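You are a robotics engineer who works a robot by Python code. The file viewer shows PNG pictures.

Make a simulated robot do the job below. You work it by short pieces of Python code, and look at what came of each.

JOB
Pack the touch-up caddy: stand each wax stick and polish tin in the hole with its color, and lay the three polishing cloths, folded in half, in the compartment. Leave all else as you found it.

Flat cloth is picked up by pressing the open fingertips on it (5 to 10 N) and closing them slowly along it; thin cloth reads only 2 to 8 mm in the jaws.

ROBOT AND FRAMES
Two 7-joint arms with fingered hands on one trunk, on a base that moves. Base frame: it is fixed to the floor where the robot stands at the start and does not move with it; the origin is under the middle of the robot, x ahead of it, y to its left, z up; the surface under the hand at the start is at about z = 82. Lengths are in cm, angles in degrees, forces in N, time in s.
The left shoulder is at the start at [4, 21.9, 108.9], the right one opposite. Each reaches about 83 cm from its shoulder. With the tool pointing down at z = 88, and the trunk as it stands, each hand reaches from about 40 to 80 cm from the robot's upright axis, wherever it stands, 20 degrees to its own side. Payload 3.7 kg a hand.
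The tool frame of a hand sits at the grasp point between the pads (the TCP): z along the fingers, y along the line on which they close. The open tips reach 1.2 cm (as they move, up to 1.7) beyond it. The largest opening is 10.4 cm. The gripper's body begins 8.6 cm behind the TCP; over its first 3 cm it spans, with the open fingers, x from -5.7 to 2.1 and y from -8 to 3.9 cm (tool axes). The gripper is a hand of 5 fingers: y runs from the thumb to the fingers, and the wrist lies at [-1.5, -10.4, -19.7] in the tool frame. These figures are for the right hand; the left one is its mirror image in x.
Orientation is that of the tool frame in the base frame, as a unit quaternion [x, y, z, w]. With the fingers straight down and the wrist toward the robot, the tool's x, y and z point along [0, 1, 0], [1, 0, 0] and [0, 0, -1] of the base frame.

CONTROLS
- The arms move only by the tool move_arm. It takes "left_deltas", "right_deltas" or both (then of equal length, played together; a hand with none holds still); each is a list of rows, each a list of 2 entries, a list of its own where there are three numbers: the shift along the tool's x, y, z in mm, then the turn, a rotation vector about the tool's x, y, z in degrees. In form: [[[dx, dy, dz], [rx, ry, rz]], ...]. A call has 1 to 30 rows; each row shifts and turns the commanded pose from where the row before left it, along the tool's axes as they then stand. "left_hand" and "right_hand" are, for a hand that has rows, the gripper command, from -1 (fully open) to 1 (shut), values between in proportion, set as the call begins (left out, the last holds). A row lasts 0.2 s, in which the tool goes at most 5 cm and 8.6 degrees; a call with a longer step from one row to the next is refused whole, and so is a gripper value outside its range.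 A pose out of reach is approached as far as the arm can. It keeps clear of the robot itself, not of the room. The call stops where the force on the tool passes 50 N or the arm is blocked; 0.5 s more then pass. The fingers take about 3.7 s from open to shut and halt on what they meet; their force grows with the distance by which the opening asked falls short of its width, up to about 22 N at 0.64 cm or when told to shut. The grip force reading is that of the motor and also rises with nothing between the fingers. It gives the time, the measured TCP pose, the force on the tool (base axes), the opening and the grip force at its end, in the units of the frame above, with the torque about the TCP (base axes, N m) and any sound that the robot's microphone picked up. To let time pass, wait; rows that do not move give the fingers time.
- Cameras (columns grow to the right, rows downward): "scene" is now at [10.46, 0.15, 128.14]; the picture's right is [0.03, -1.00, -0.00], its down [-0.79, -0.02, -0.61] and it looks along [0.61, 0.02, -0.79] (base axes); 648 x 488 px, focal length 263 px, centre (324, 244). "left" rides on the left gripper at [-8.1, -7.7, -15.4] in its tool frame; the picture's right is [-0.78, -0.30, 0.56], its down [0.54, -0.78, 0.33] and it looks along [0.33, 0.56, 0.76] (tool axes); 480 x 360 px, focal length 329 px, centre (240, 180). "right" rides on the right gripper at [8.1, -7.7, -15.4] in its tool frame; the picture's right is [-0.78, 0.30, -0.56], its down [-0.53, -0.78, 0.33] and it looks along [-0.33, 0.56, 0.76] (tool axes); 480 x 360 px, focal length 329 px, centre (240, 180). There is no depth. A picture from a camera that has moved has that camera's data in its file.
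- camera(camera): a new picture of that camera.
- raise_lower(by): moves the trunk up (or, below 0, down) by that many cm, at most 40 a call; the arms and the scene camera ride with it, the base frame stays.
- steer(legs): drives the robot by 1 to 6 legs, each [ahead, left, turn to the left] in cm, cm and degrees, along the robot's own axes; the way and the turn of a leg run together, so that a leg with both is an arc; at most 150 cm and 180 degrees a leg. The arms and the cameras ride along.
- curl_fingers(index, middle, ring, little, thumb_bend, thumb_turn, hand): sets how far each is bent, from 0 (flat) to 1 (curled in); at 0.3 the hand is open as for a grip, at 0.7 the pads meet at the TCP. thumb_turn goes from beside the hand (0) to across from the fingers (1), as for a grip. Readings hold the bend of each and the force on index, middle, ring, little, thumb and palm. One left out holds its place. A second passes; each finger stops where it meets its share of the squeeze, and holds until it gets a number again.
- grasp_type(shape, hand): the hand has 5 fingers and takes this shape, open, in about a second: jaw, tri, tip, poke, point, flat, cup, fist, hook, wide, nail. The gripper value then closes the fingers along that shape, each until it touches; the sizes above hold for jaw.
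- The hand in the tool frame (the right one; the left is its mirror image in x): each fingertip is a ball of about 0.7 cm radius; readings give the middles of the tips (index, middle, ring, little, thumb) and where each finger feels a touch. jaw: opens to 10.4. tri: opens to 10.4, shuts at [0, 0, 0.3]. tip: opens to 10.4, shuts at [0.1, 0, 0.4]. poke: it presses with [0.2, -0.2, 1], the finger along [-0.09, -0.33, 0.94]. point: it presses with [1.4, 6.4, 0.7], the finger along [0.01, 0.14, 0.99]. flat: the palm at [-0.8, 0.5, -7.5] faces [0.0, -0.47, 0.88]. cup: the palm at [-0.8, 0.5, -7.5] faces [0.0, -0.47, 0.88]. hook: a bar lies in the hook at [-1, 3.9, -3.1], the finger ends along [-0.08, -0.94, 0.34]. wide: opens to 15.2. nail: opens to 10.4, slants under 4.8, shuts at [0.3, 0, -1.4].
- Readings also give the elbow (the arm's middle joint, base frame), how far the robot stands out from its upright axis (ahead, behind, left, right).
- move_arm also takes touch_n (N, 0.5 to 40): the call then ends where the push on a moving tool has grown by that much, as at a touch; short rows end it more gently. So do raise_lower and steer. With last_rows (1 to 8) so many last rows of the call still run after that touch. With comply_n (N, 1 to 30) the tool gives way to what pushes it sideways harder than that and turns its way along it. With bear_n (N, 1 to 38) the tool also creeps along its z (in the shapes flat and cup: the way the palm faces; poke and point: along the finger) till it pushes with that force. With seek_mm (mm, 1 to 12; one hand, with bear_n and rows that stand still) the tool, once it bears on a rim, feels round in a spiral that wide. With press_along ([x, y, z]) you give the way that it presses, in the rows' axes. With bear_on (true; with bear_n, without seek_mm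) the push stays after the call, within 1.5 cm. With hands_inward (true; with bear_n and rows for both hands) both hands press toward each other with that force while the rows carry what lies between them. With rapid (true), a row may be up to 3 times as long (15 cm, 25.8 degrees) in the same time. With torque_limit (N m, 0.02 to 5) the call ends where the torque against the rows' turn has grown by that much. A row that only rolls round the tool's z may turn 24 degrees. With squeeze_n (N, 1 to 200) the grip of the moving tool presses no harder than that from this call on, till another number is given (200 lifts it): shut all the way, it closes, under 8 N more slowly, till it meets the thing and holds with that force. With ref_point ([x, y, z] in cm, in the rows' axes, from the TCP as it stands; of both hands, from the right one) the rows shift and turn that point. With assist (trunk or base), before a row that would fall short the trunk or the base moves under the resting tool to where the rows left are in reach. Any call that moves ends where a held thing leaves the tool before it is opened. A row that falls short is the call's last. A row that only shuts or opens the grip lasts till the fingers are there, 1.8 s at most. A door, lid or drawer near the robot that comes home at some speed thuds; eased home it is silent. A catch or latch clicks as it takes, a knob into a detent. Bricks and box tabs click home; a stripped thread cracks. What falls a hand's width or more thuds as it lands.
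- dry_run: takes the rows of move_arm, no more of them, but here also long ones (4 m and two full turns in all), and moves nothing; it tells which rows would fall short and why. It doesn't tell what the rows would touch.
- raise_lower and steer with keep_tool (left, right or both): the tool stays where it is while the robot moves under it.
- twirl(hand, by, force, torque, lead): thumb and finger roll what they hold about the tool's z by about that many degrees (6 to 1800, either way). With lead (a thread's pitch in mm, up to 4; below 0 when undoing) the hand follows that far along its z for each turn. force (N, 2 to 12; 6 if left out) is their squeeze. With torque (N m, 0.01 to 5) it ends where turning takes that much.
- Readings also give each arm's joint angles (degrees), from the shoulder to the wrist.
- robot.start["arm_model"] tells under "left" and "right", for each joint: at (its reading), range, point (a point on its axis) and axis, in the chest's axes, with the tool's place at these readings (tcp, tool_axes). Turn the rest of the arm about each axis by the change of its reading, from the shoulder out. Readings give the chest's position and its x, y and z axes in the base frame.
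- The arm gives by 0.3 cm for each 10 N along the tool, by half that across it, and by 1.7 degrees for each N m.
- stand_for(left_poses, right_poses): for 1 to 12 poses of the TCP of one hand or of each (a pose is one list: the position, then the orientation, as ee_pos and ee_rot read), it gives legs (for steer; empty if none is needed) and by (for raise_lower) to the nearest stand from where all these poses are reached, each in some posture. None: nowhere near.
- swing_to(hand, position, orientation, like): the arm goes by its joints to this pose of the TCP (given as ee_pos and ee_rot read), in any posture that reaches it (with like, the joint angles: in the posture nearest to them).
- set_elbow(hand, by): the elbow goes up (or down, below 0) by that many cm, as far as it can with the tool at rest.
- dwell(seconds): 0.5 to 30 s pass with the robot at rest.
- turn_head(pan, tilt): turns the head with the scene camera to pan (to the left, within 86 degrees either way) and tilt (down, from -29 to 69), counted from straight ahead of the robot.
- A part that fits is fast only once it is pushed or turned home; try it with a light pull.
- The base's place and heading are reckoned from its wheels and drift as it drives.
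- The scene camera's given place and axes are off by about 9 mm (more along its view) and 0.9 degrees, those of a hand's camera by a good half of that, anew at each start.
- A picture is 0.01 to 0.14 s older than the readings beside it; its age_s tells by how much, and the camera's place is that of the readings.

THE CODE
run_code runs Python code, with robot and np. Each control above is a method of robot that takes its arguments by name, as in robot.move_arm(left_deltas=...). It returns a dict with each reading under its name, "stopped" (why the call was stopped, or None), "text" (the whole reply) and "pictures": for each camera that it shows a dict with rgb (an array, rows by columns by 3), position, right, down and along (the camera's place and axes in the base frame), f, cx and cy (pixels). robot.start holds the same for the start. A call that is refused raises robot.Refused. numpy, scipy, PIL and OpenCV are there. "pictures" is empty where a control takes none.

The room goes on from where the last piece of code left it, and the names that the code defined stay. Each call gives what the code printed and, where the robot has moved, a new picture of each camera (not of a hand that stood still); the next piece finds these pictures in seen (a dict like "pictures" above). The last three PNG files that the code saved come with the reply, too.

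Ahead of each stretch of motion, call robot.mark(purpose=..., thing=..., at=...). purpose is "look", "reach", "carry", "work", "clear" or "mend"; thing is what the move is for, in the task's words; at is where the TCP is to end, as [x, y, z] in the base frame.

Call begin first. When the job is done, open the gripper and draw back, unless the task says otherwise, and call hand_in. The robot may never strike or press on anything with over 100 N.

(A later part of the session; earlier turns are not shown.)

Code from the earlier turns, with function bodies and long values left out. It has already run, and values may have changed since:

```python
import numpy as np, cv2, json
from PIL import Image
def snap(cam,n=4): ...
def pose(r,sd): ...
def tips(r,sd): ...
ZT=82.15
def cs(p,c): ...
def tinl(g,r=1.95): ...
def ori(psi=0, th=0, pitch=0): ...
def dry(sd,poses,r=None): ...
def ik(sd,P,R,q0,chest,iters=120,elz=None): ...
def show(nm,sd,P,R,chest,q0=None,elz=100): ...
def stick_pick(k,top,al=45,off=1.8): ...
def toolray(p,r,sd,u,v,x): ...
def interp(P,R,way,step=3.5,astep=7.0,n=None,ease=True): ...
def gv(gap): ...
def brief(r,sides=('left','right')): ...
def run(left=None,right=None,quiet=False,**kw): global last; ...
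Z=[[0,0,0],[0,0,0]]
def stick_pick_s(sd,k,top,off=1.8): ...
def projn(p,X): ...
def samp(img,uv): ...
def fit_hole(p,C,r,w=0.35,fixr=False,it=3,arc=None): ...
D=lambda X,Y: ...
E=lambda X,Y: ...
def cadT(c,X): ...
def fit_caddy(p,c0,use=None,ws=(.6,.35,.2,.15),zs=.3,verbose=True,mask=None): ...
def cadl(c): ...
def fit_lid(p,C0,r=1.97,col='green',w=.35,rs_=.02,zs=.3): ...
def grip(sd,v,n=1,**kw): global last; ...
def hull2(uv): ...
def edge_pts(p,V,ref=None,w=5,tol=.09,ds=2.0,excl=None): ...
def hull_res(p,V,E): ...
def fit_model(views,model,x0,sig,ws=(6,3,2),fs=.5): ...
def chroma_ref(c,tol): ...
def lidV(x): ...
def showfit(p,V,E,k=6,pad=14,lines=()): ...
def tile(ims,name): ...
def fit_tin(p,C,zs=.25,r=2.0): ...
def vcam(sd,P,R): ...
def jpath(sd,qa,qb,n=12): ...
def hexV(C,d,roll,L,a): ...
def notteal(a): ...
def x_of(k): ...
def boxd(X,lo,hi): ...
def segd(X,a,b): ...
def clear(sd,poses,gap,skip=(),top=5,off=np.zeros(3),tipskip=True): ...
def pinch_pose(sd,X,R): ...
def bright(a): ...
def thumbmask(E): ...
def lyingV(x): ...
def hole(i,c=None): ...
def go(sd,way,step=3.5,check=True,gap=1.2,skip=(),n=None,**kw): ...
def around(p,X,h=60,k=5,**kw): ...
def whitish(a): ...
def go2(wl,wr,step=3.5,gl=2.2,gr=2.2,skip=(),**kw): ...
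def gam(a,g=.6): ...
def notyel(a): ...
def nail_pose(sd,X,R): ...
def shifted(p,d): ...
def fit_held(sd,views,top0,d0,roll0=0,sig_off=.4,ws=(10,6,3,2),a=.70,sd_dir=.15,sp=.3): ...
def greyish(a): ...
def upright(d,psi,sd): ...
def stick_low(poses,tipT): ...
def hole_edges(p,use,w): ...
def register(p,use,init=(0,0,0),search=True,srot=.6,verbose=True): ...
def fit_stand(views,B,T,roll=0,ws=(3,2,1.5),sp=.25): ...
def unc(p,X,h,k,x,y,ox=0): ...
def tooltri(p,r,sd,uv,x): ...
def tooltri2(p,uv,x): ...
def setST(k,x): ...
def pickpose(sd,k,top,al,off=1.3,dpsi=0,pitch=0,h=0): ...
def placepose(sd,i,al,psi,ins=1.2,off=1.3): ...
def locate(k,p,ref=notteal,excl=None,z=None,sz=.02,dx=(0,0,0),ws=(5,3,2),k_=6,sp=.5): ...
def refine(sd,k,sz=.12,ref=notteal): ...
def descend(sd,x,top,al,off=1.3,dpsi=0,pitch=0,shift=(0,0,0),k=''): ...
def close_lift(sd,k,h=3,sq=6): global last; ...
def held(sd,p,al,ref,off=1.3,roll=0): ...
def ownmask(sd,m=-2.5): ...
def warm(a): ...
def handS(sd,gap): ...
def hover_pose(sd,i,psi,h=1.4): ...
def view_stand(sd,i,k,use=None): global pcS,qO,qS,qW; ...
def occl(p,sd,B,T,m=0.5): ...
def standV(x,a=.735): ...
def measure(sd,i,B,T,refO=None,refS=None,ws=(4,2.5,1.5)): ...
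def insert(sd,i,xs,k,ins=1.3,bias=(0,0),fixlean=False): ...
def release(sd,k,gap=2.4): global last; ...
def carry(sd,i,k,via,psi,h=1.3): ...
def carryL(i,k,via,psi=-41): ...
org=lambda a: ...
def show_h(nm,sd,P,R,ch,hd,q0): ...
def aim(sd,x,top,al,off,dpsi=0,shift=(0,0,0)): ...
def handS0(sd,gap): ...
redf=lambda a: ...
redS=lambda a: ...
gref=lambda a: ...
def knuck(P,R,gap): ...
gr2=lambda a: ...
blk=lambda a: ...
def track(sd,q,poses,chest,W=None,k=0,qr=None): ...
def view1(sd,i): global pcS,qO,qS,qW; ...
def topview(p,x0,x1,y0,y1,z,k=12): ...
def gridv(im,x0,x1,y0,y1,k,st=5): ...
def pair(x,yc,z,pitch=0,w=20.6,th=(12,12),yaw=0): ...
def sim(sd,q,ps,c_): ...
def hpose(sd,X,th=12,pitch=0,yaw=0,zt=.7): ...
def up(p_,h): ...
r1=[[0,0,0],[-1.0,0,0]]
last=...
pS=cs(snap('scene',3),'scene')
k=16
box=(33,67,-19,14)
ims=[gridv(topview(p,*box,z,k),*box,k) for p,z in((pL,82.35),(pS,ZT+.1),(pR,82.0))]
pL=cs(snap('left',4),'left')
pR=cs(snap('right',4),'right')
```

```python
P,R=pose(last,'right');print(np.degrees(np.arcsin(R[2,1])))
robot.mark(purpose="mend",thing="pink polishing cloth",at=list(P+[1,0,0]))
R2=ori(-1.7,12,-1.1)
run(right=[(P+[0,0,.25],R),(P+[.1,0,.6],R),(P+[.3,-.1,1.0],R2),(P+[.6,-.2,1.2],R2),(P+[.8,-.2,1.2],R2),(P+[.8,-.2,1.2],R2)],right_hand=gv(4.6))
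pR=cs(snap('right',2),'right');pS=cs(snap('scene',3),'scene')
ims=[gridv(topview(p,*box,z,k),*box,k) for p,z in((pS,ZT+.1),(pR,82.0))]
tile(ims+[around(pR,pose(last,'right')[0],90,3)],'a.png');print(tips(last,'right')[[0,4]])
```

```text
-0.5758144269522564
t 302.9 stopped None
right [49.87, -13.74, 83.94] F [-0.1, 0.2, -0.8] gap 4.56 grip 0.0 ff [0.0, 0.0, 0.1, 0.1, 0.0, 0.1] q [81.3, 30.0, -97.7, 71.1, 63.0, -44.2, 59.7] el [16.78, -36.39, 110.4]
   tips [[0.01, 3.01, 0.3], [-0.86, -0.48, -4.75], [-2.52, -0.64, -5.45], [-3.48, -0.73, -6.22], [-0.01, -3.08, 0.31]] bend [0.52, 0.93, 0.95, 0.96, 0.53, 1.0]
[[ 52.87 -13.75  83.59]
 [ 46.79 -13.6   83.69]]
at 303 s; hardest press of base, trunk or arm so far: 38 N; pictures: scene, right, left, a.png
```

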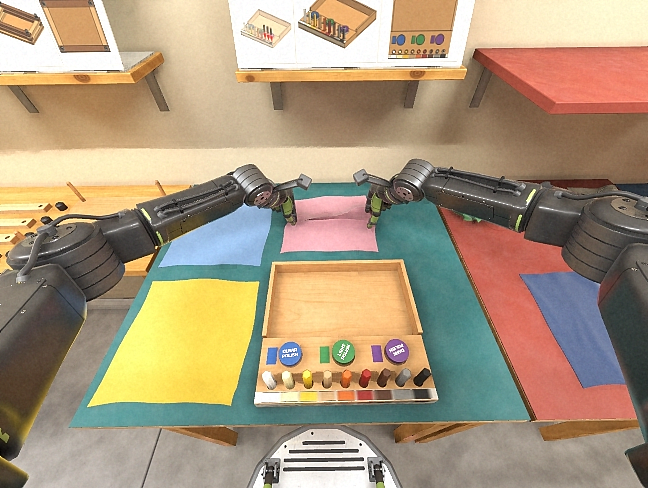

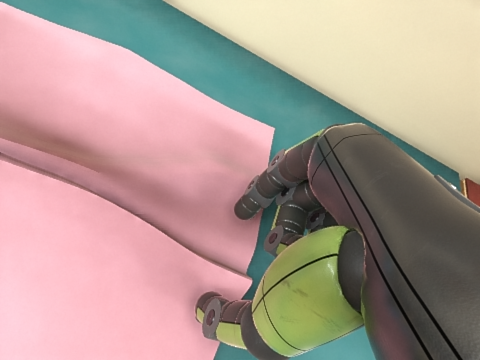

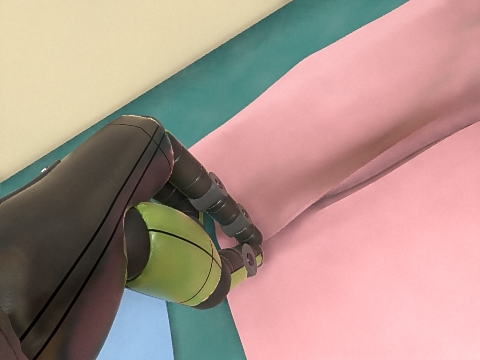

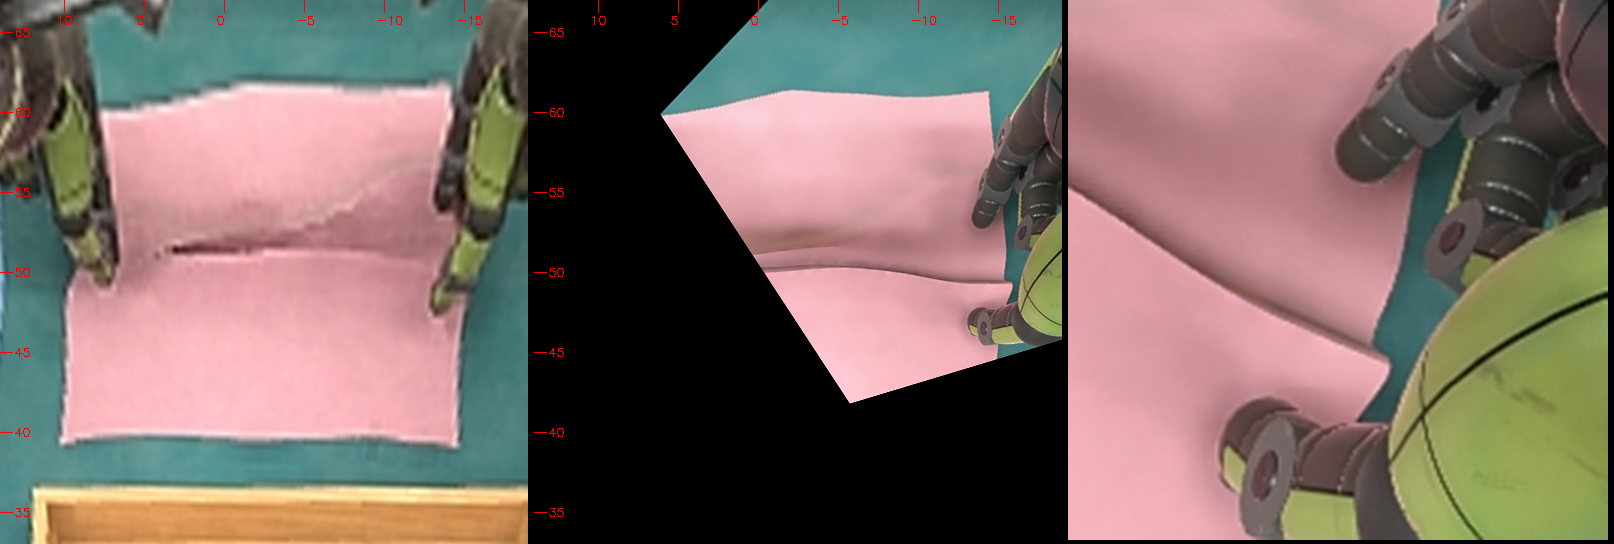

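```python
last=robot.move_arm(right_deltas=[[[.8,0,6],[0,0,0]]]+[Z]*4,bear_n=8)
def bal(sd): print(sd,'tau',last[sd+'_ft_torque'],'F',last[sd+'_contact_force'],last[sd+'_finger forces'],pose(last,sd)[0],tips(last,sd)[[0,4],2],'pitch',round(np.degrees(np.arcsin(pose(last,sd)[1][2,1])),2))
bal('right');bal('left')
```

```text
right tau [-0.01, 0.18, 0.0] F [-0.4, -1.6, 8.2] [0.1, 0.1, 0.0, 0.0, 0.1, 0.0] [ 49.89 -13.44  83.05] [82.71 82.79] pitch -0.91
left tau [-0.02, 0.05, 0.01] F [0.8, -1.2, 3.6] [0.0, 0.0, 0.0, 0.0, 0.1, 0.0] [50.75  7.16 83.53] [83.37 83.31] pitch -0.15
at 304 s; hardest press of base, trunk or arm so far: 38 N; pictures: scene, right
```

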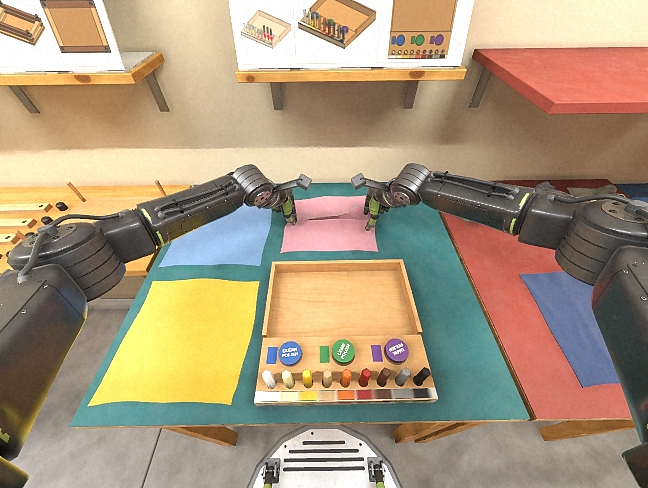

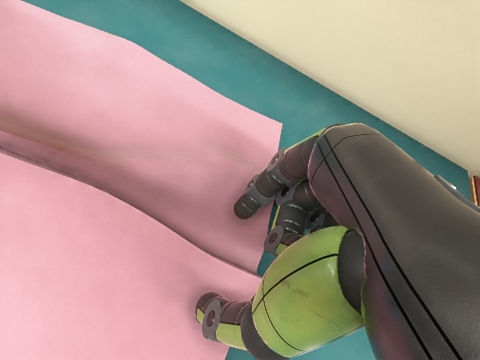

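```python
last=robot.move_arm(right_deltas=[[[0,0,0],[.8,0,0]],Z],bear_n=8);bal('right')
last=robot.move_arm(right_deltas=[Z,Z]+[[[0,0,0],[.2,0,0]]]*4+[Z]*5,bear_n=8,right_hand=1,squeeze_n=18);brief(last,['right']);bal('right')
pR=cs(snap('right',2),'right');pS=cs(snap('scene',3),'scene')
ims=[gridv(topview(p,*box,z,k),*box,k) for p,z in((pS,ZT+.1),(pR,82.0))]
tile(ims+[around(pR,tips(last,'right')[0],55,5)],'a.png');print(tips(last,'right')[[0,4]])
```

```text
right tau [-0.03, -0.1, -0.03] F [-1.1, -1.8, 8.3] [0.1, 0.1, 0.1, 0.1, 0.1, 0.0] [ 50.02 -13.46  83.07] [82.64 82.85] pitch -1.01
t 309.0 stopped None
right [50.0, -13.27, 82.89] F [-0.5, -0.1, 9.1] gap 1.6 grip 17.8 ff [0.1, 0.0, 0.0, 0.0, 0.1, 0.0] q [80.1, 28.3, -97.3, 68.2, 64.2, -43.8, 57.5] el [17.08, -35.5, 109.8]
   tips [[0.08, 1.24, 0.18], [-0.77, -0.35, -5.89], [-2.51, -0.53, -6.58], [-3.72, -0.58, -7.16], [0.09, -0.06, -0.1]] bend [0.67, 1.0, 1.0, 1.0, 0.68, 1.0]
right tau [-0.01, -0.13, -0.01] F [-0.5, -0.1, 9.1] [0.1, 0.0, 0.0, 0.0, 0.1, 0.0] [ 50.   -13.27  82.89] [82.69 83.01] pitch -2.09
[[ 51.24 -13.18  82.69]
 [ 49.95 -13.2   83.01]]
at 309 s; hardest press of base, trunk or arm so far: 38 N; pictures: scene, right, a.png
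```

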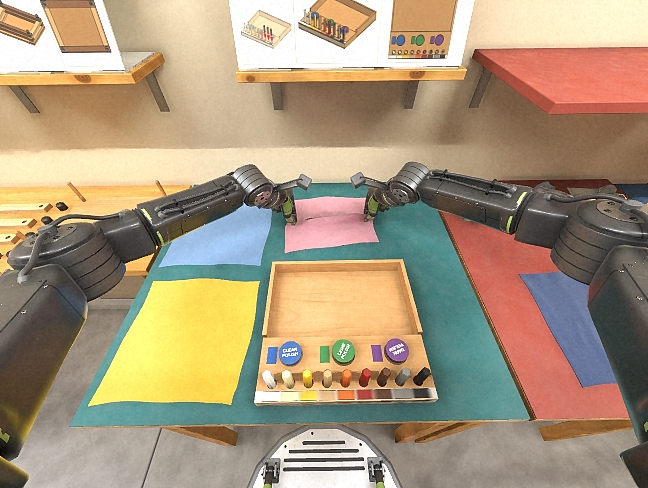

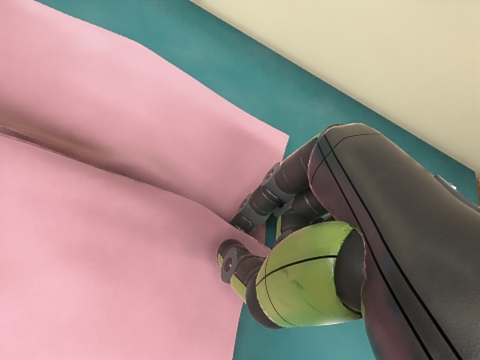

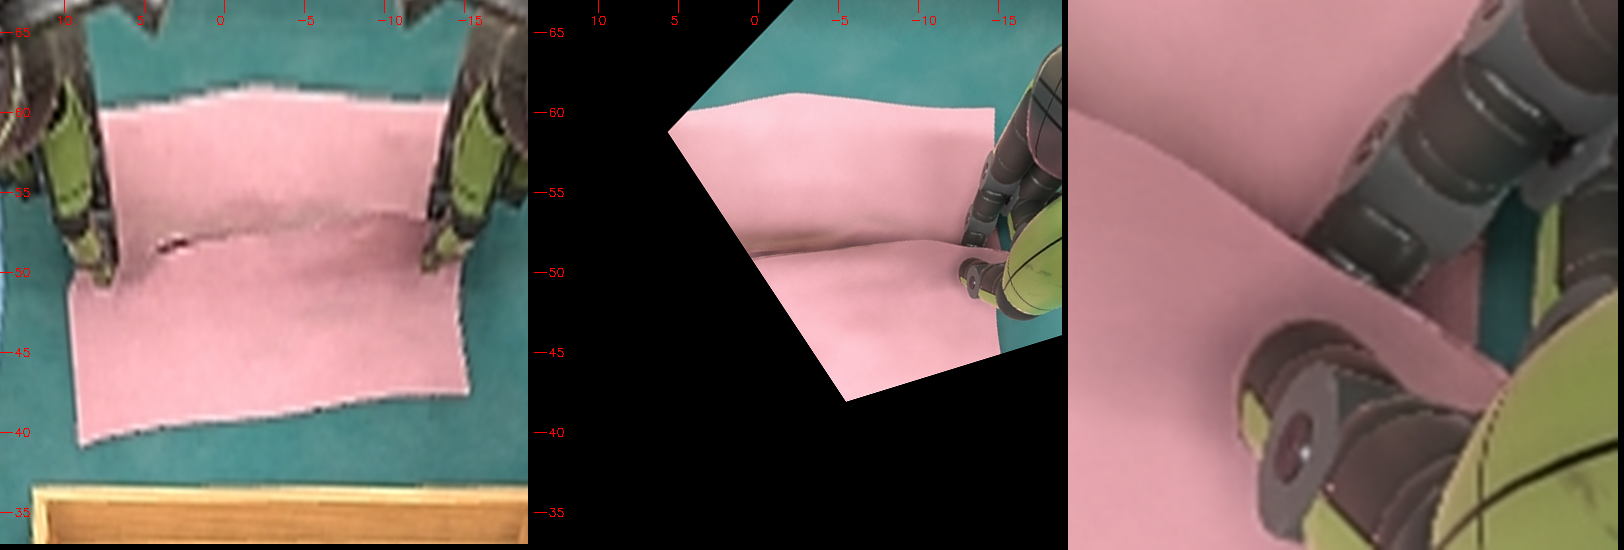

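```python
OC={'left':np.array([.5,-.05,.25]),'right':np.array([-.45,-.35,-.2])}
def pinchpt(sd): tp=np.array(last[sd+'_fingertips']);return (tp[0]+tp[4])/2
PT={sd:pinchpt(sd) for sd in OC}
def true_pinch(sd): P,R=pose(last,sd);return P+R@PT[sd]-OC[sd]
print(true_pinch('left'),true_pinch('right'))
def pair2(x,yl,yr,z,pitch=0,dz=0,dx=0,th=(12,12)):
    o=[]
    for sd,y,t_,s_ in(('left',yl,-th[0],.5),('right',yr,th[1],-.5)):
        R=ori(0,t_,pitch);o.append((np.array([x+s_*dx,y,z+s_*dz])+OC[sd]-R@PT[sd],R))
    return o
a_,b_=true_pinch('left'),true_pinch('right')
W=[pair2(50.2,a_[1]+.1,b_[1]-.15,86,-1,.5,-.8),pair2(49.5,a_[1]+.1,b_[1]-.35,92,-2,.8,0),pair2(46,a_[1]-.1,b_[1]-.55,97.5,-5,.8,0)]
robot.mark(purpose="work",thing="pink polishing cloth",at=list(W[-1][1][0]))
go2([w[0] for w in W],[w[1] for w in W],step=1.6,gl=.3,gr=.3)
pL=cs(snap('left',1),'left');pR=cs(snap('right',1),'right');pS=cs(snap('scene',3),'scene')
tile([around(pS,np.array([46,-3,92]),75,6)],'a.png')
```

```text
[49.74  7.02 83.09] [ 51.04 -12.84  83.05]
12 rows; every row is in reach hands 6.3 [('table', (1.74, 0, 1)), ('shelf', (8.25, 11, 57)), ('wallF', (12.31, 0, 19))] [('table', (1.02, 0, 1)), ('rshelf', (9.78, 9, 74)), ('shelf', (10.45, 11, 56))]
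t 310.0 stopped stopped in row 3 (left hand): the held thing left the tool; the commanded pose is now the measured one
left [50.88, 7.34, 85.84] F [0.1, 0.2, 0.4] gap 0.06 grip 6.9 ff [0.0, 0.0, 0.0, 0.1, 0.0, 0.0] q [75.8, 23.0, -83.6, 67.5, 56.2, -53.3, 56.2] el [18.28, 32.21, 107.91]
   tips [[-0.33, -0.24, 0.17], [0.95, -0.2, -5.88], [2.53, -0.38, -6.63], [3.66, -0.46, -7.12], [0.32, -0.91, 0.23]] bend [0.72, 1.0, 1.0, 1.0, 0.67, 1.0]
right [49.52, -13.43, 84.74] F [0.4, 0.0, -0.6] gap 1.32 grip 18.2 ff [0.0, 0.0, 0.0, 0.0, 0.0, 0.0] q [81.7, 30.3, -96.4, 71.9, 64.5, -45.9, 57.3] el [16.7, -36.51, 110.69]
   tips [[0.31, 1.43, 0.31], [-0.77, -0.35, -5.89], [-2.51, -0.53, -6.58], [-3.72, -0.58, -7.16], [0.3, -0.1, 0.08]] bend [0.66, 1.0, 1.0, 1.0, 0.72, 1.0]
at 310 s; hardest press of base, trunk or arm so far: 38 N; pictures: scene, right, left, a.png
```

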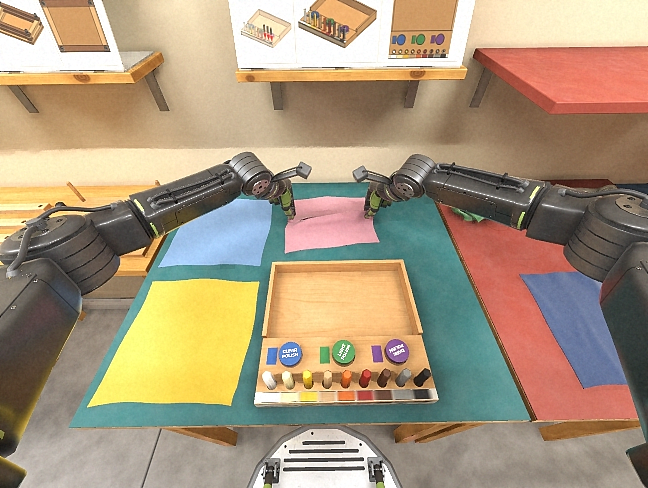

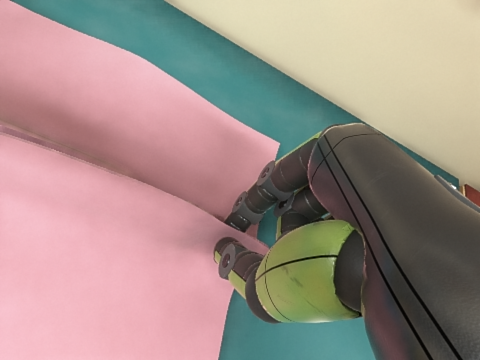

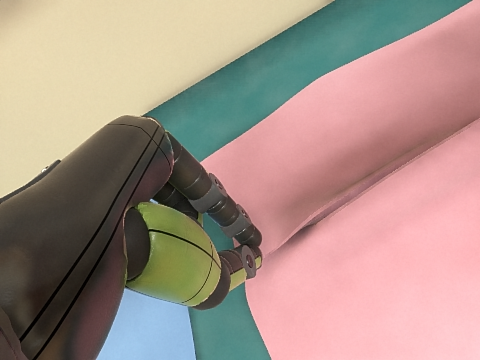

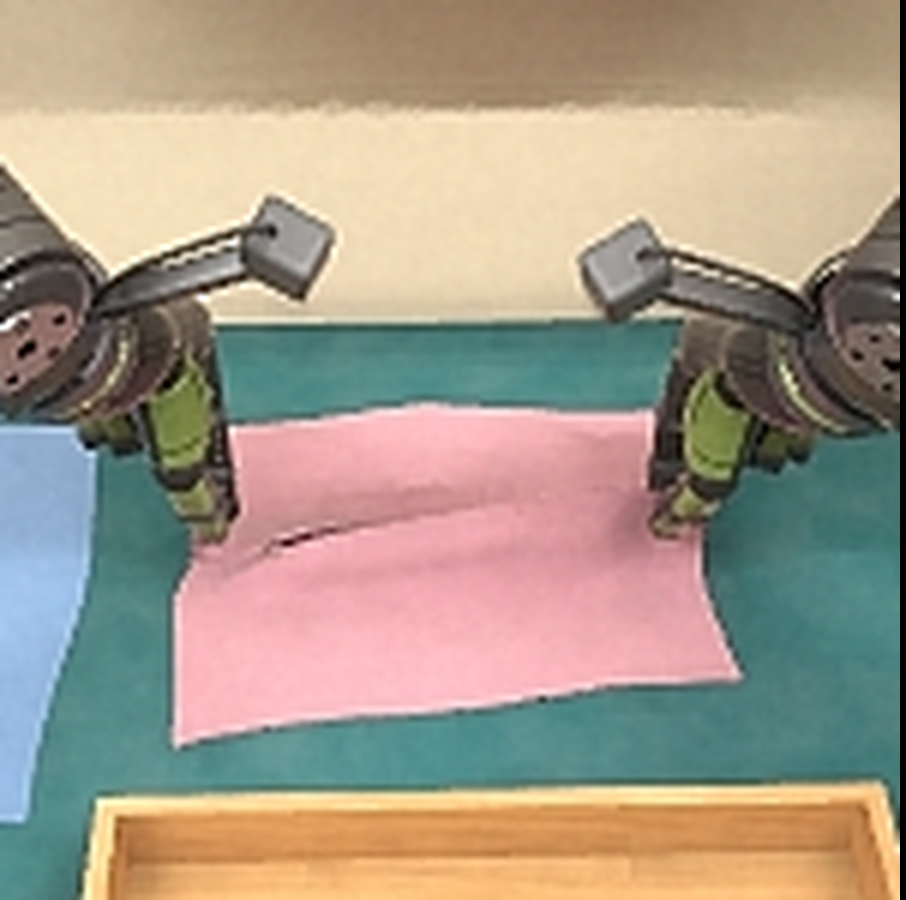

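```python
pL=cs(snap('left',3),'left');pR=cs(snap('right',3),'right');pS=cs(snap('scene',5),'scene')
ims=[gridv(topview(p,*box,z,k),*box,k) for p,z in((pL,82.35),(pS,ZT+.1),(pR,82.0))]
tile(ims,'a.png');print(tips(last,'left')[[0,4]],tips(last,'right')[[0,4]])
tile([around(pL,tips(last,'left')[0],80,5),around(pR,tips(last,'right')[0],80,5)],'b.png')
```

```text
[[50.64  6.98 85.75]
 [49.97  7.61 85.56]] [[ 50.94 -13.07  84.45]
 [ 49.42 -13.12  84.73]]
at 310 s; hardest press of base, trunk or arm so far: 38 N; pictures: a.png, b.png
```

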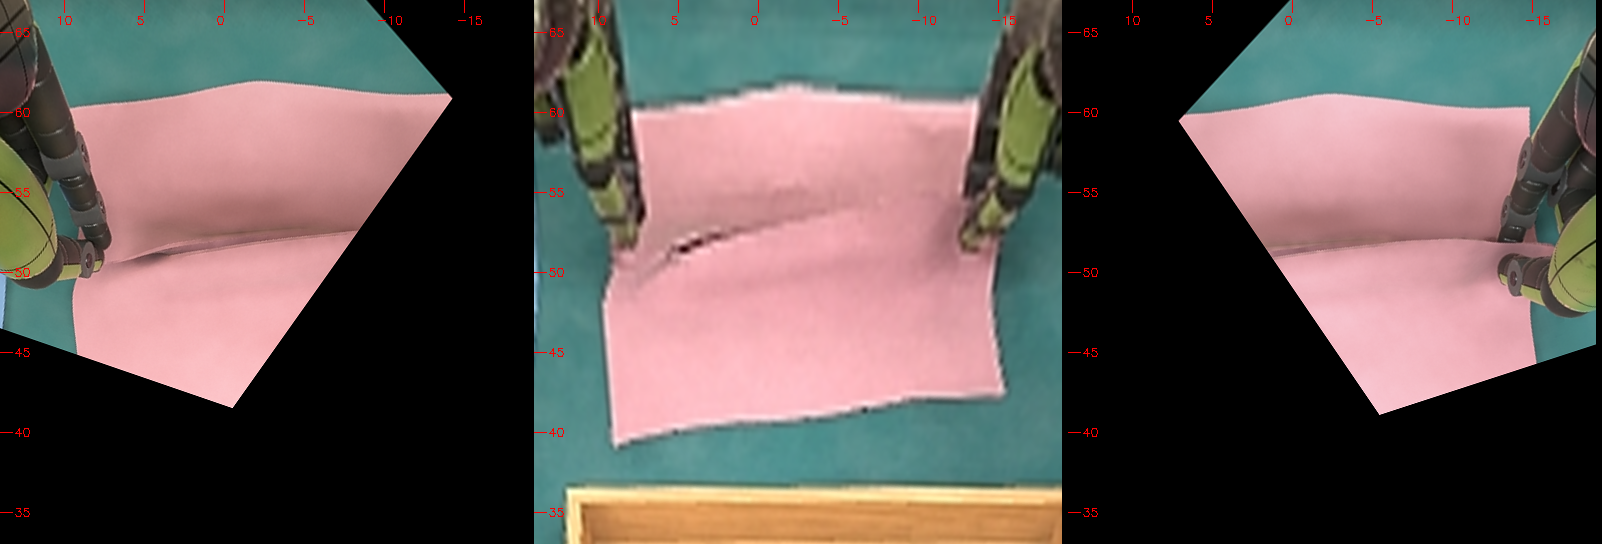

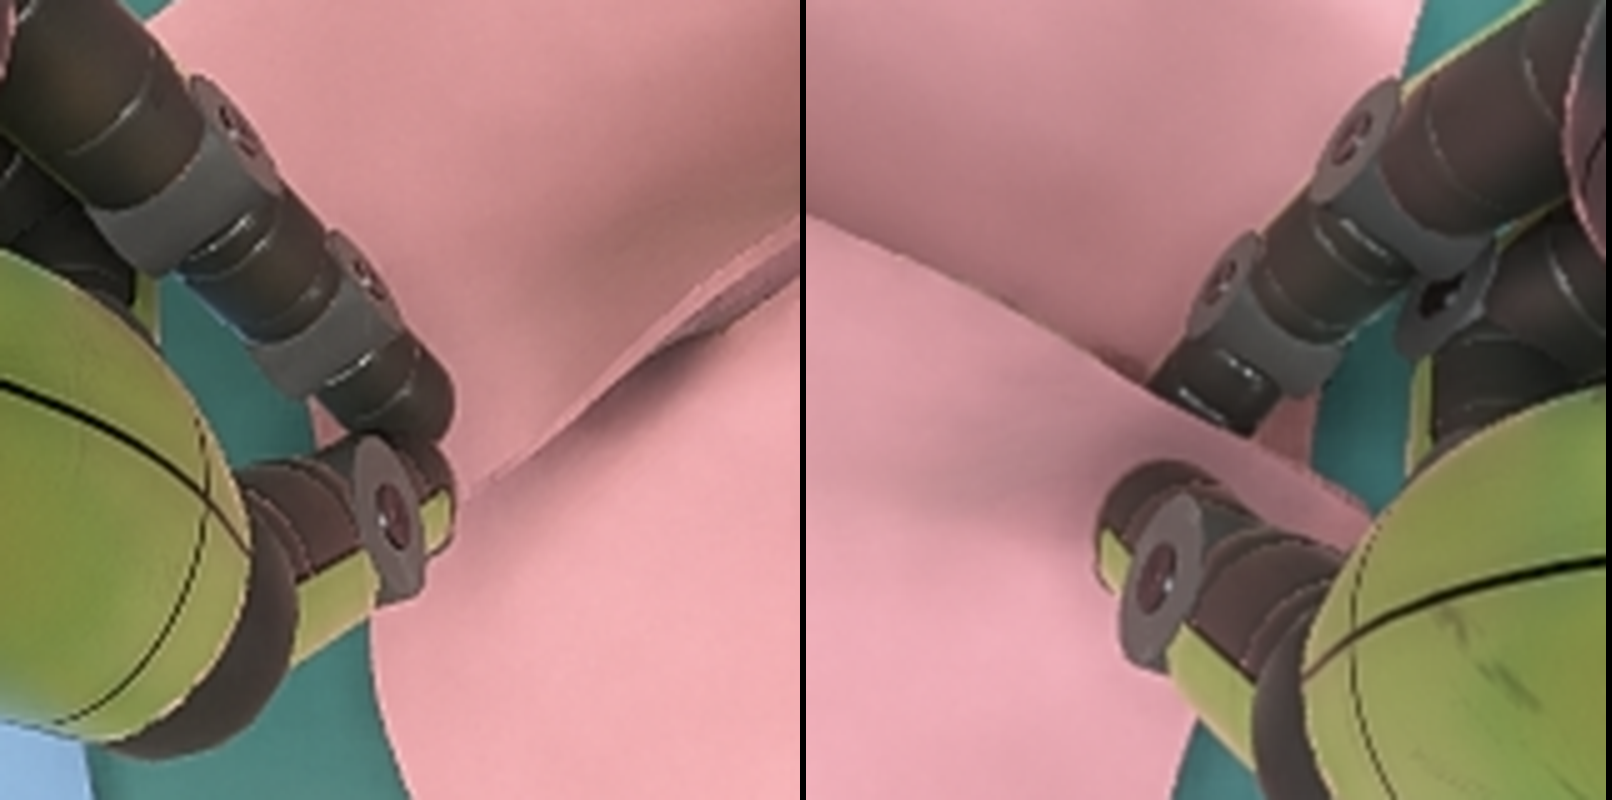

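```python
G_=hpose('left',[50.6,7.0,83.25],pitch=-.1,zt=.33)
robot.mark(purpose="mend",thing="pink polishing cloth",at=list(G_[0]))
run(left=[up(G_,h) for h in(2.1,2.0,1.9,1.7,1.4,1.0,.6)],left_hand=gv(3.6))
last=robot.move_arm(left_deltas=[[[0,0,3],[0,0,0]]]+[Z]*3,bear_n=7);bal('left')
a1=around(cs(snap('left',2),'left'),pose(last,'left')[0],90,4);tile([a1],'a.png')
```

```text
t 312.4 stopped None
left [50.63, 7.17, 84.22] F [0.0, 0.4, 0.5] gap 3.56 grip 0.0 ff [0.0, 0.1, 0.1, 0.1, 0.0, 0.0] q [73.9, 23.0, -84.1, 68.2, 52.7, -51.7, 58.9] el [18.11, 32.21, 106.91]
   tips [[0.06, 2.62, 0.41], [0.82, -0.38, -4.68], [2.49, -0.71, -5.44], [3.73, -0.83, -6.13], [-0.05, -2.6, 0.27]] bend [0.55, 0.93, 0.95, 0.96, 0.56, 1.0]
left tau [-0.02, 0.17, -0.08] F [-1.5, 1.3, 7.1] [0.0, 0.0, 0.0, 0.0, 0.1, 0.0] [50.64  7.13 83.6 ] [83.19 83.24] pitch 0.16
at 313 s; hardest press of base, trunk or arm so far: 38 N; pictures: scene, left, a.png
```

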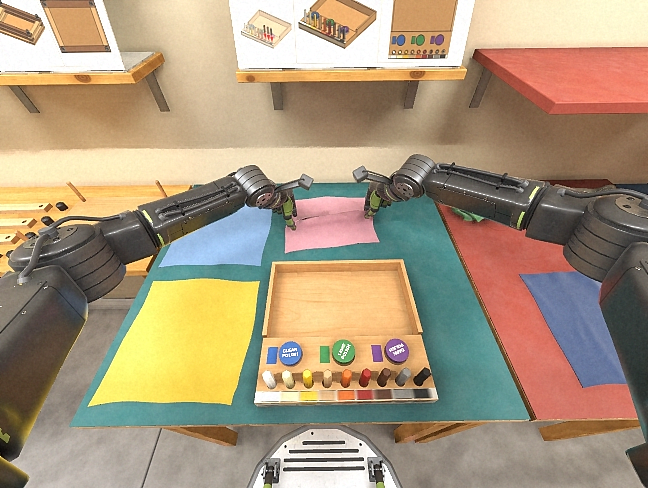

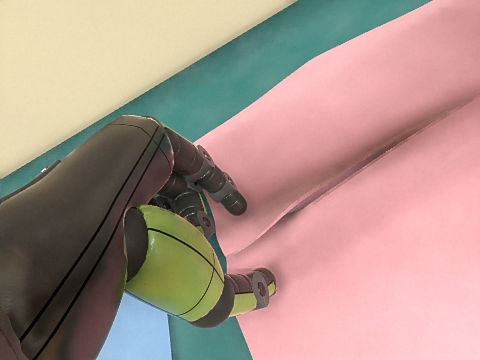

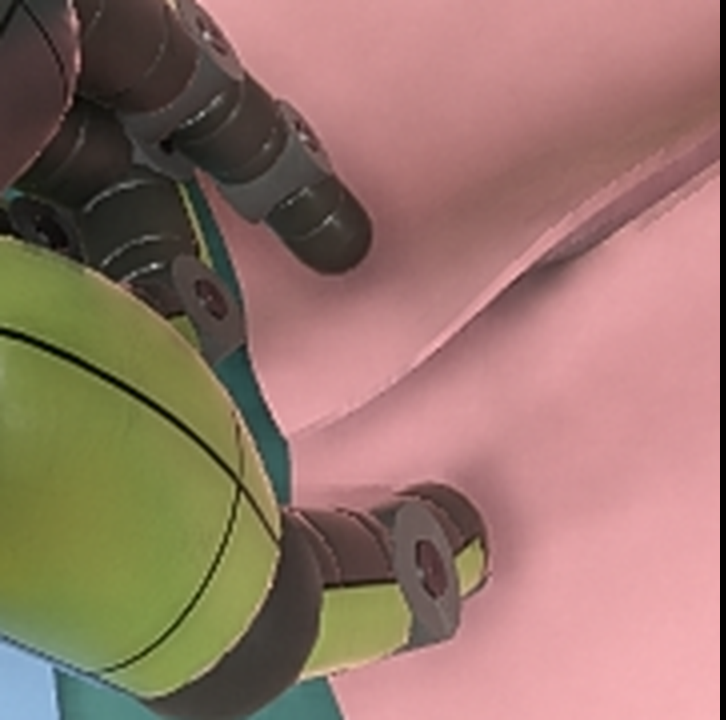

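```python
last=robot.move_arm(left_deltas=[[[0,0,0],[.6,0,0]]]+[Z]*8,bear_n=7,left_hand=gv(7.8));bal('left');print(last['stopped'],last['left_fingertips'])
pL=cs(snap('left',2),'left');pS=cs(snap('scene',3),'scene')
tile([gridv(topview(p,*box,z,k),*box,k) for p,z in((pL,82.35),(pS,ZT+.1))]+[around(pL,pose(last,'left')[0],110,3)],'a.png')
```

```text
left tau [-0.07, -0.04, -0.06] F [0.6, -0.5, 6.6] [0.1, 0.1, 0.0, 0.1, 0.1, 0.0] [50.69  6.93 83.59] [83.21 83.38] pitch -0.07
None [[-0.12, 3.21, 0.41], [0.79, -0.25, -5.11], [2.55, -0.57, -5.87], [3.61, -0.65, -6.5], [-0.15, -3.58, 0.25]]
at 316 s; hardest press of base, trunk or arm so far: 38 N; pictures: scene, left, a.png
```

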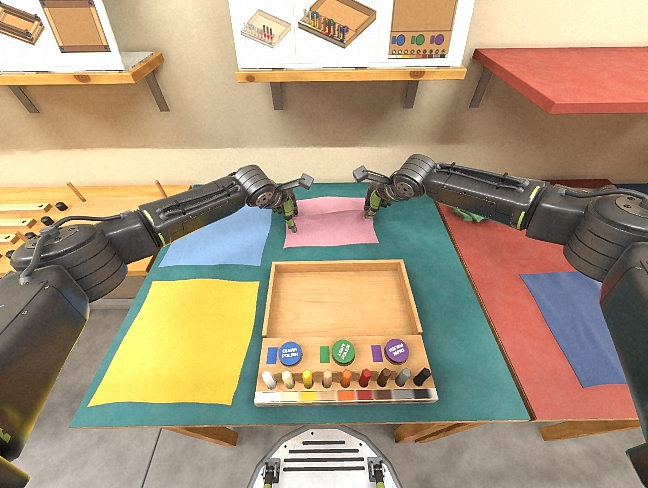

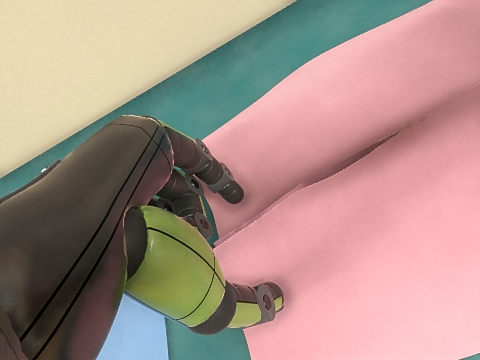

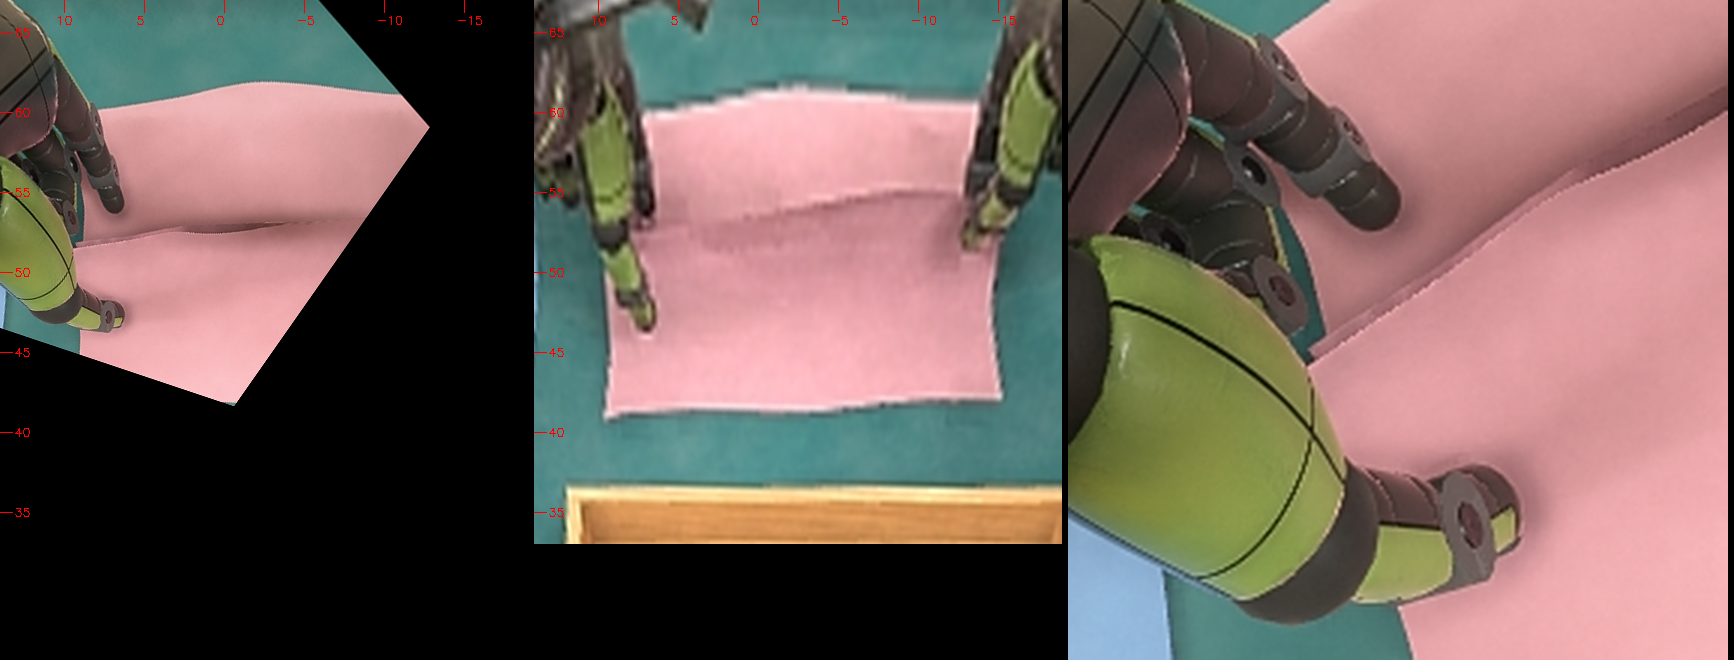

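```python
print(last['text'][:1500])
pL=cs(snap('left',3),'left');pR=cs(snap('right',3),'right')
Image.fromarray(np.hstack([cv2.resize(pL['rgb'],None,fx=1.9,fy=1.9,interpolation=cv2.INTER_CUBIC),cv2.resize(pR['rgb'],None,fx=1.9,fy=1.9,interpolation=cv2.INTER_CUBIC)])).save('a.png')
```

```text
clock: 315.8
left_ee_pos: [50.69, 6.93, 83.59]
left_ee_rot: [0.704, 0.703, -0.076, 0.075]
left_contact_force: [0.6, -0.5, 6.6]
left_mean force: [-0.43, 0.02, 6.69]
left_ft_torque: [-0.07, -0.04, -0.06]
left_finger_gap: 5.43
left_finger_force: 0.4
left_shape: tip
left_bend: [0.49, 0.96, 0.97, 0.98, 0.48, 1.0]
left_finger forces: [0.1, 0.1, 0.0, 0.1, 0.1, 0.0]
left_fingertips: [[-0.12, 3.21, 0.41], [0.79, -0.25, -5.11], [2.55, -0.57, -5.87], [3.61, -0.65, -6.5], [-0.15, -3.58, 0.25]]
left_joint angles: [73.2, 22.2, -83.9, 66.7, 52.8, -51.0, 58.2]
left_elbow: [18.1, 31.79, 106.49]
right_ee_pos: [49.46, -13.48, 84.78]
right_ee_rot: [0.706, 0.7, 0.061, -0.084]
right_contact_force: [0.3, 0.2, -0.5]
right_mean force: [0.31, 0.25, -0.57]
right_ft_torque: [0.0, 0.0, 0.0]
right_finger_gap: 1.32
right_finger_force: 17.8
right_shape: tip
right_bend: [0.66, 1.0, 1.0, 1.0, 0.72, 1.0]
right_finger forces: [0.0, 0.0, 0.0, 0.0, 0.0, 0.1]
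right_fingertips: [[0.31, 1.43, 0.31], [-0.77, -0.35, -5.89], [-2.51, -0.53, -6.58], [-3.72, -0.58, -7.16], [0.3, -0.1, 0.08]]
right_joint angles: [81.7, 30.3, -96.4, 71.8, 64.6, -45.9, 57.1]
right_elbow: [16.71, -36.5, 110.7]
left joints allow a turn about the tool's z of: [60.0, -70.0]
trunk travel left (down, up): [-38.7, 8.5]
robot x, y, heading: [-15.01, -0.25, -0.4]
stands out: [71.0, 35.0, 39.0, 43.0]
chest position: [-14.75, -0.1, 114.96]
chest axes: [[1.0, -0.0078, -0.0026], [0.0078, 1.0, 0.0005], [0.0026, -0.0006, 1.0]]
head pan, tilt: [0.1, 50.0]
h
at 316 s; hardest press of base, trunk or arm so far: 38 N; pictures: a.png
```

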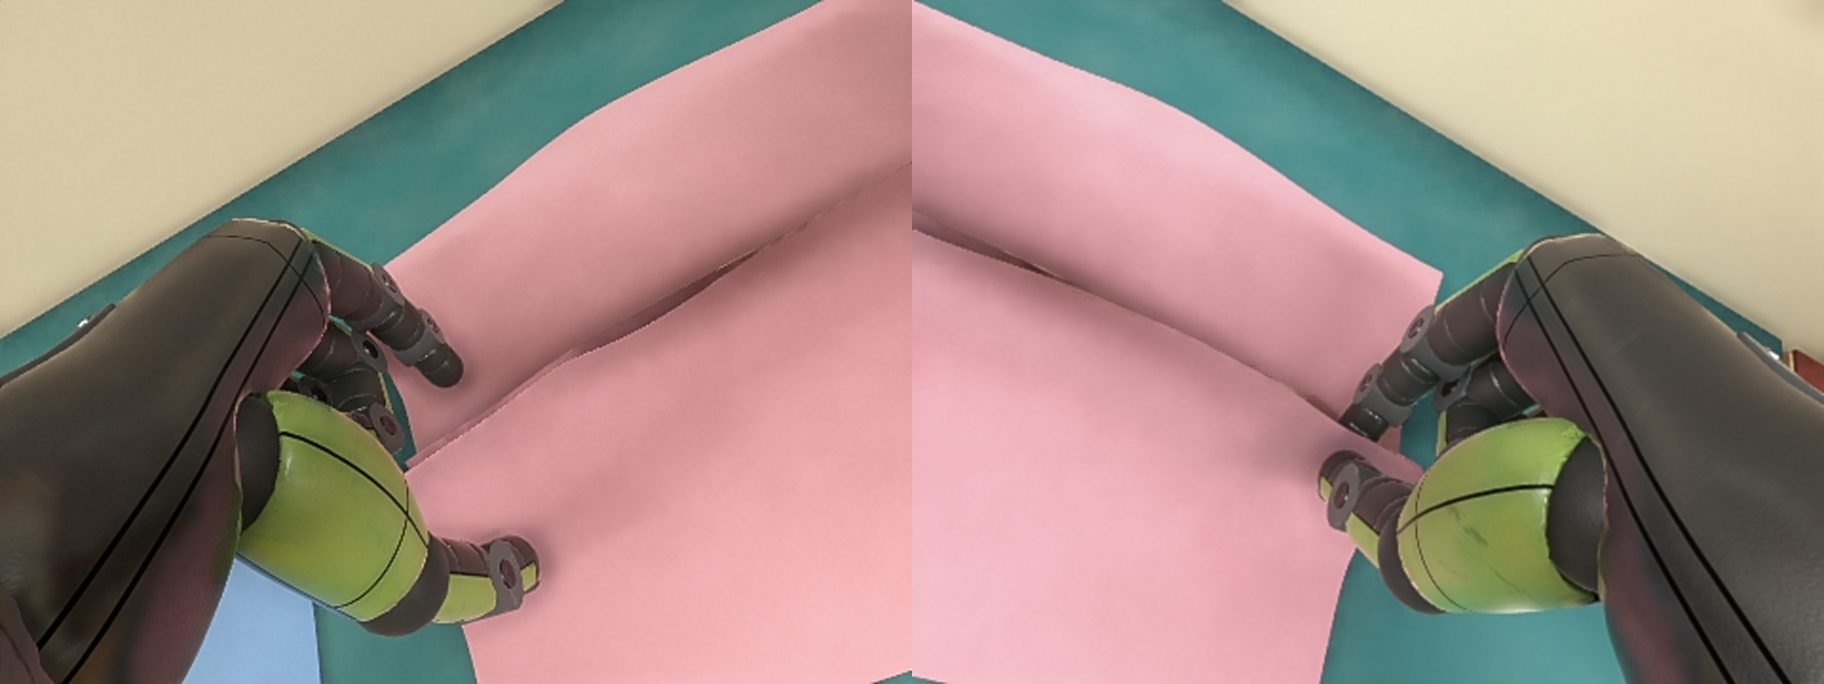

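```python
last=robot.move_arm(left_deltas=[Z],left_hand=gv(9.2));brief(last,['left']);bal('left')
pL=cs(snap('left',2),'left');pS=cs(snap('scene',3),'scene')
tile([gridv(topview(p,*box,z,k),*box,k) for p,z in((pL,82.35),(pS,ZT+.1))]+[around(pL,pose(last,'left')[0],110,3)],'a.png')
```

```text
t 317.8 stopped None
left [50.73, 6.88, 83.57] F [0.0, 0.4, 0.3] gap 9.04 grip 0.1 ff [0.1, 0.1, 0.0, 0.0, 0.0, 0.1] q [73.2, 22.1, -83.8, 66.7, 52.8, -51.1, 58.3] el [18.09, 31.68, 106.5]
   tips [[0.03, 5.53, 0.34], [0.88, -0.45, -4.68], [2.44, -0.71, -5.51], [3.62, -0.81, -6.25], [-0.04, -5.45, 0.3]] bend [0.33, 0.93, 0.95, 0.96, 0.35, 0.98]
left tau [-0.04, 0.03, -0.03] F [0.0, 0.4, 0.3] [0.1, 0.1, 0.0, 0.0, 0.0, 0.1] [50.73  6.88 83.57] [83.22 83.3 ] pitch -0.15
at 318 s; hardest press of base, trunk or arm so far: 38 N; pictures: scene, left, a.png
```

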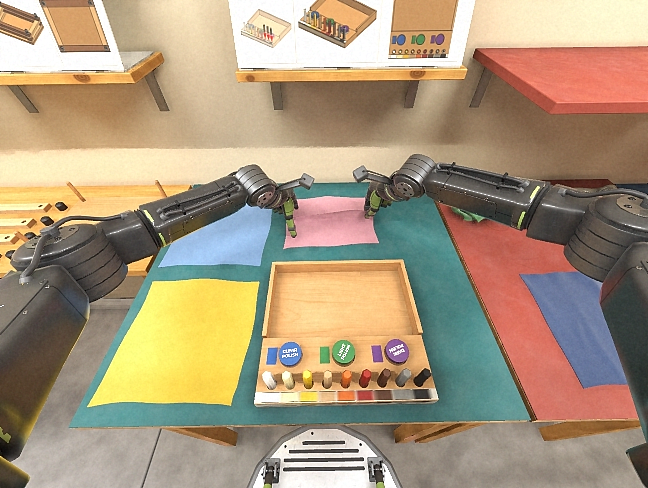

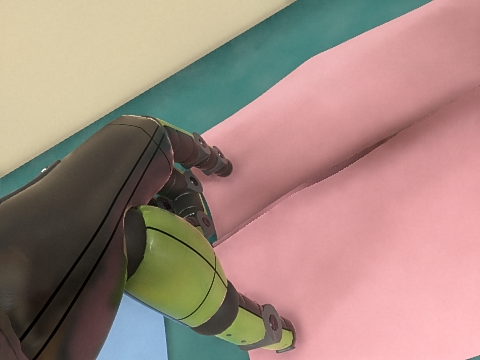

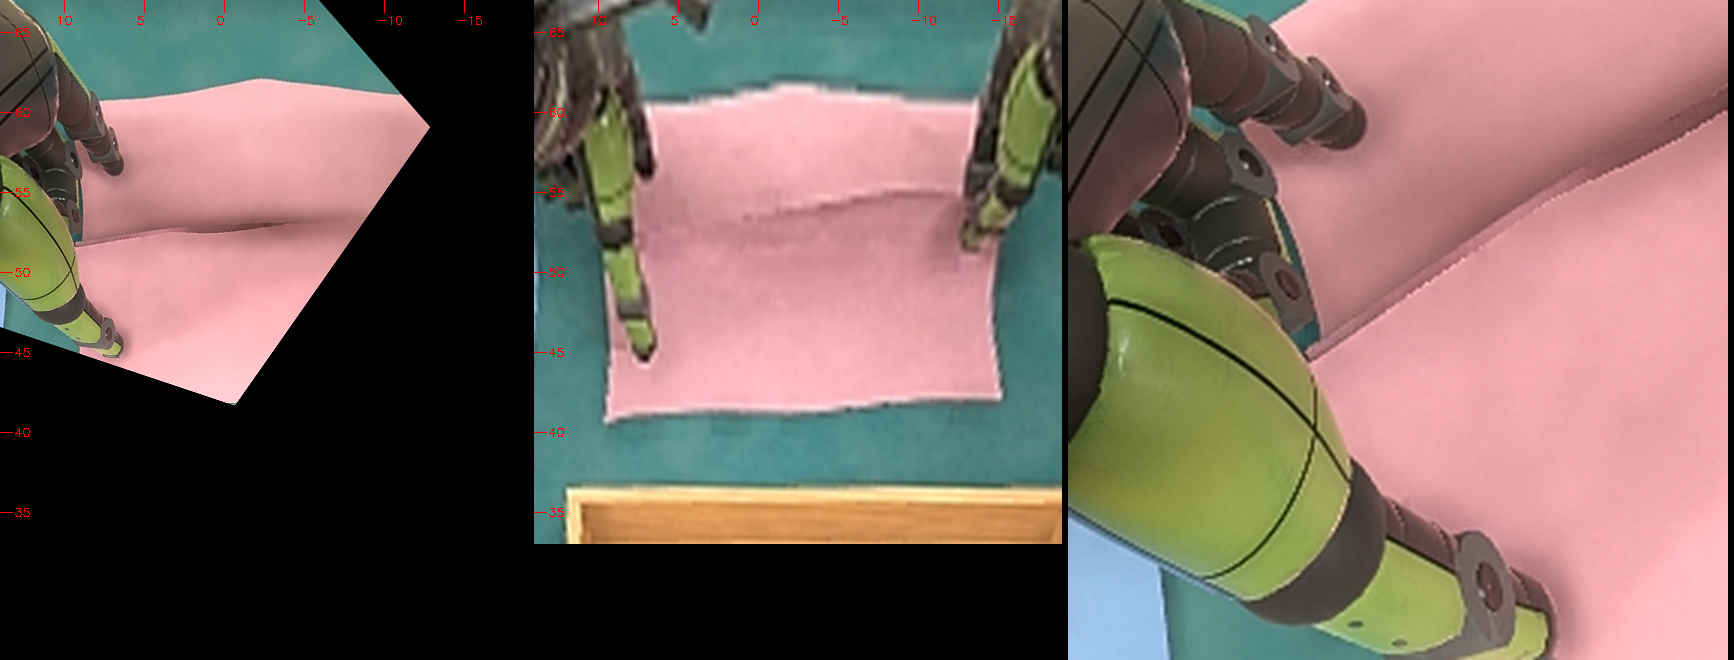

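```python
P,R=pose(last,'left');robot.mark(purpose="mend",thing="pink polishing cloth",at=list(P+[-4,0,0]))
rows=[[[0,0,-2],[-3,0,0]],Z]+[[[0,-v_,v_*-0.052],[0,0,0]] for v_ in(4,7,9,9,7,4)]
last=robot.move_arm(left_deltas=rows,bear_n=5);brief(last,['left']);bal('left')
pL=cs(snap('left',2),'left');pS=cs(snap('scene',3),'scene')
tile([gridv(topview(p,*box,z,k),*box,k) for p,z in((pL,82.35),(pS,ZT+.1))]+[around(pL,pose(last,'left')[0],110,3)],'a.png')
```

```text
t 319.9 stopped None
left [46.88, 6.75, 83.55] F [3.4, 0.0, 4.9] gap 9.49 grip 0.7 ff [0.0, 0.0, 0.1, 0.0, 0.0, 0.0] q [70.7, 27.8, -83.7, 81.3, 43.2, -54.9, 69.2] el [16.71, 34.7, 105.6]
   tips [[-0.02, 5.22, 0.42], [0.88, -0.45, -4.68], [2.44, -0.71, -5.51], [3.62, -0.81, -6.25], [-0.03, -5.51, 0.27]] bend [0.33, 0.93, 0.95, 0.96, 0.34, 0.98]
left tau [-0.05, 0.25, -0.02] F [3.4, 0.0, 4.9] [0.0, 0.0, 0.1, 0.0, 0.0, 0.0] [46.88  6.75 83.55] [83.33 83.09] pitch 2.08
at 320 s; hardest press of base, trunk or arm so far: 38 N; pictures: scene, left, a.png
```

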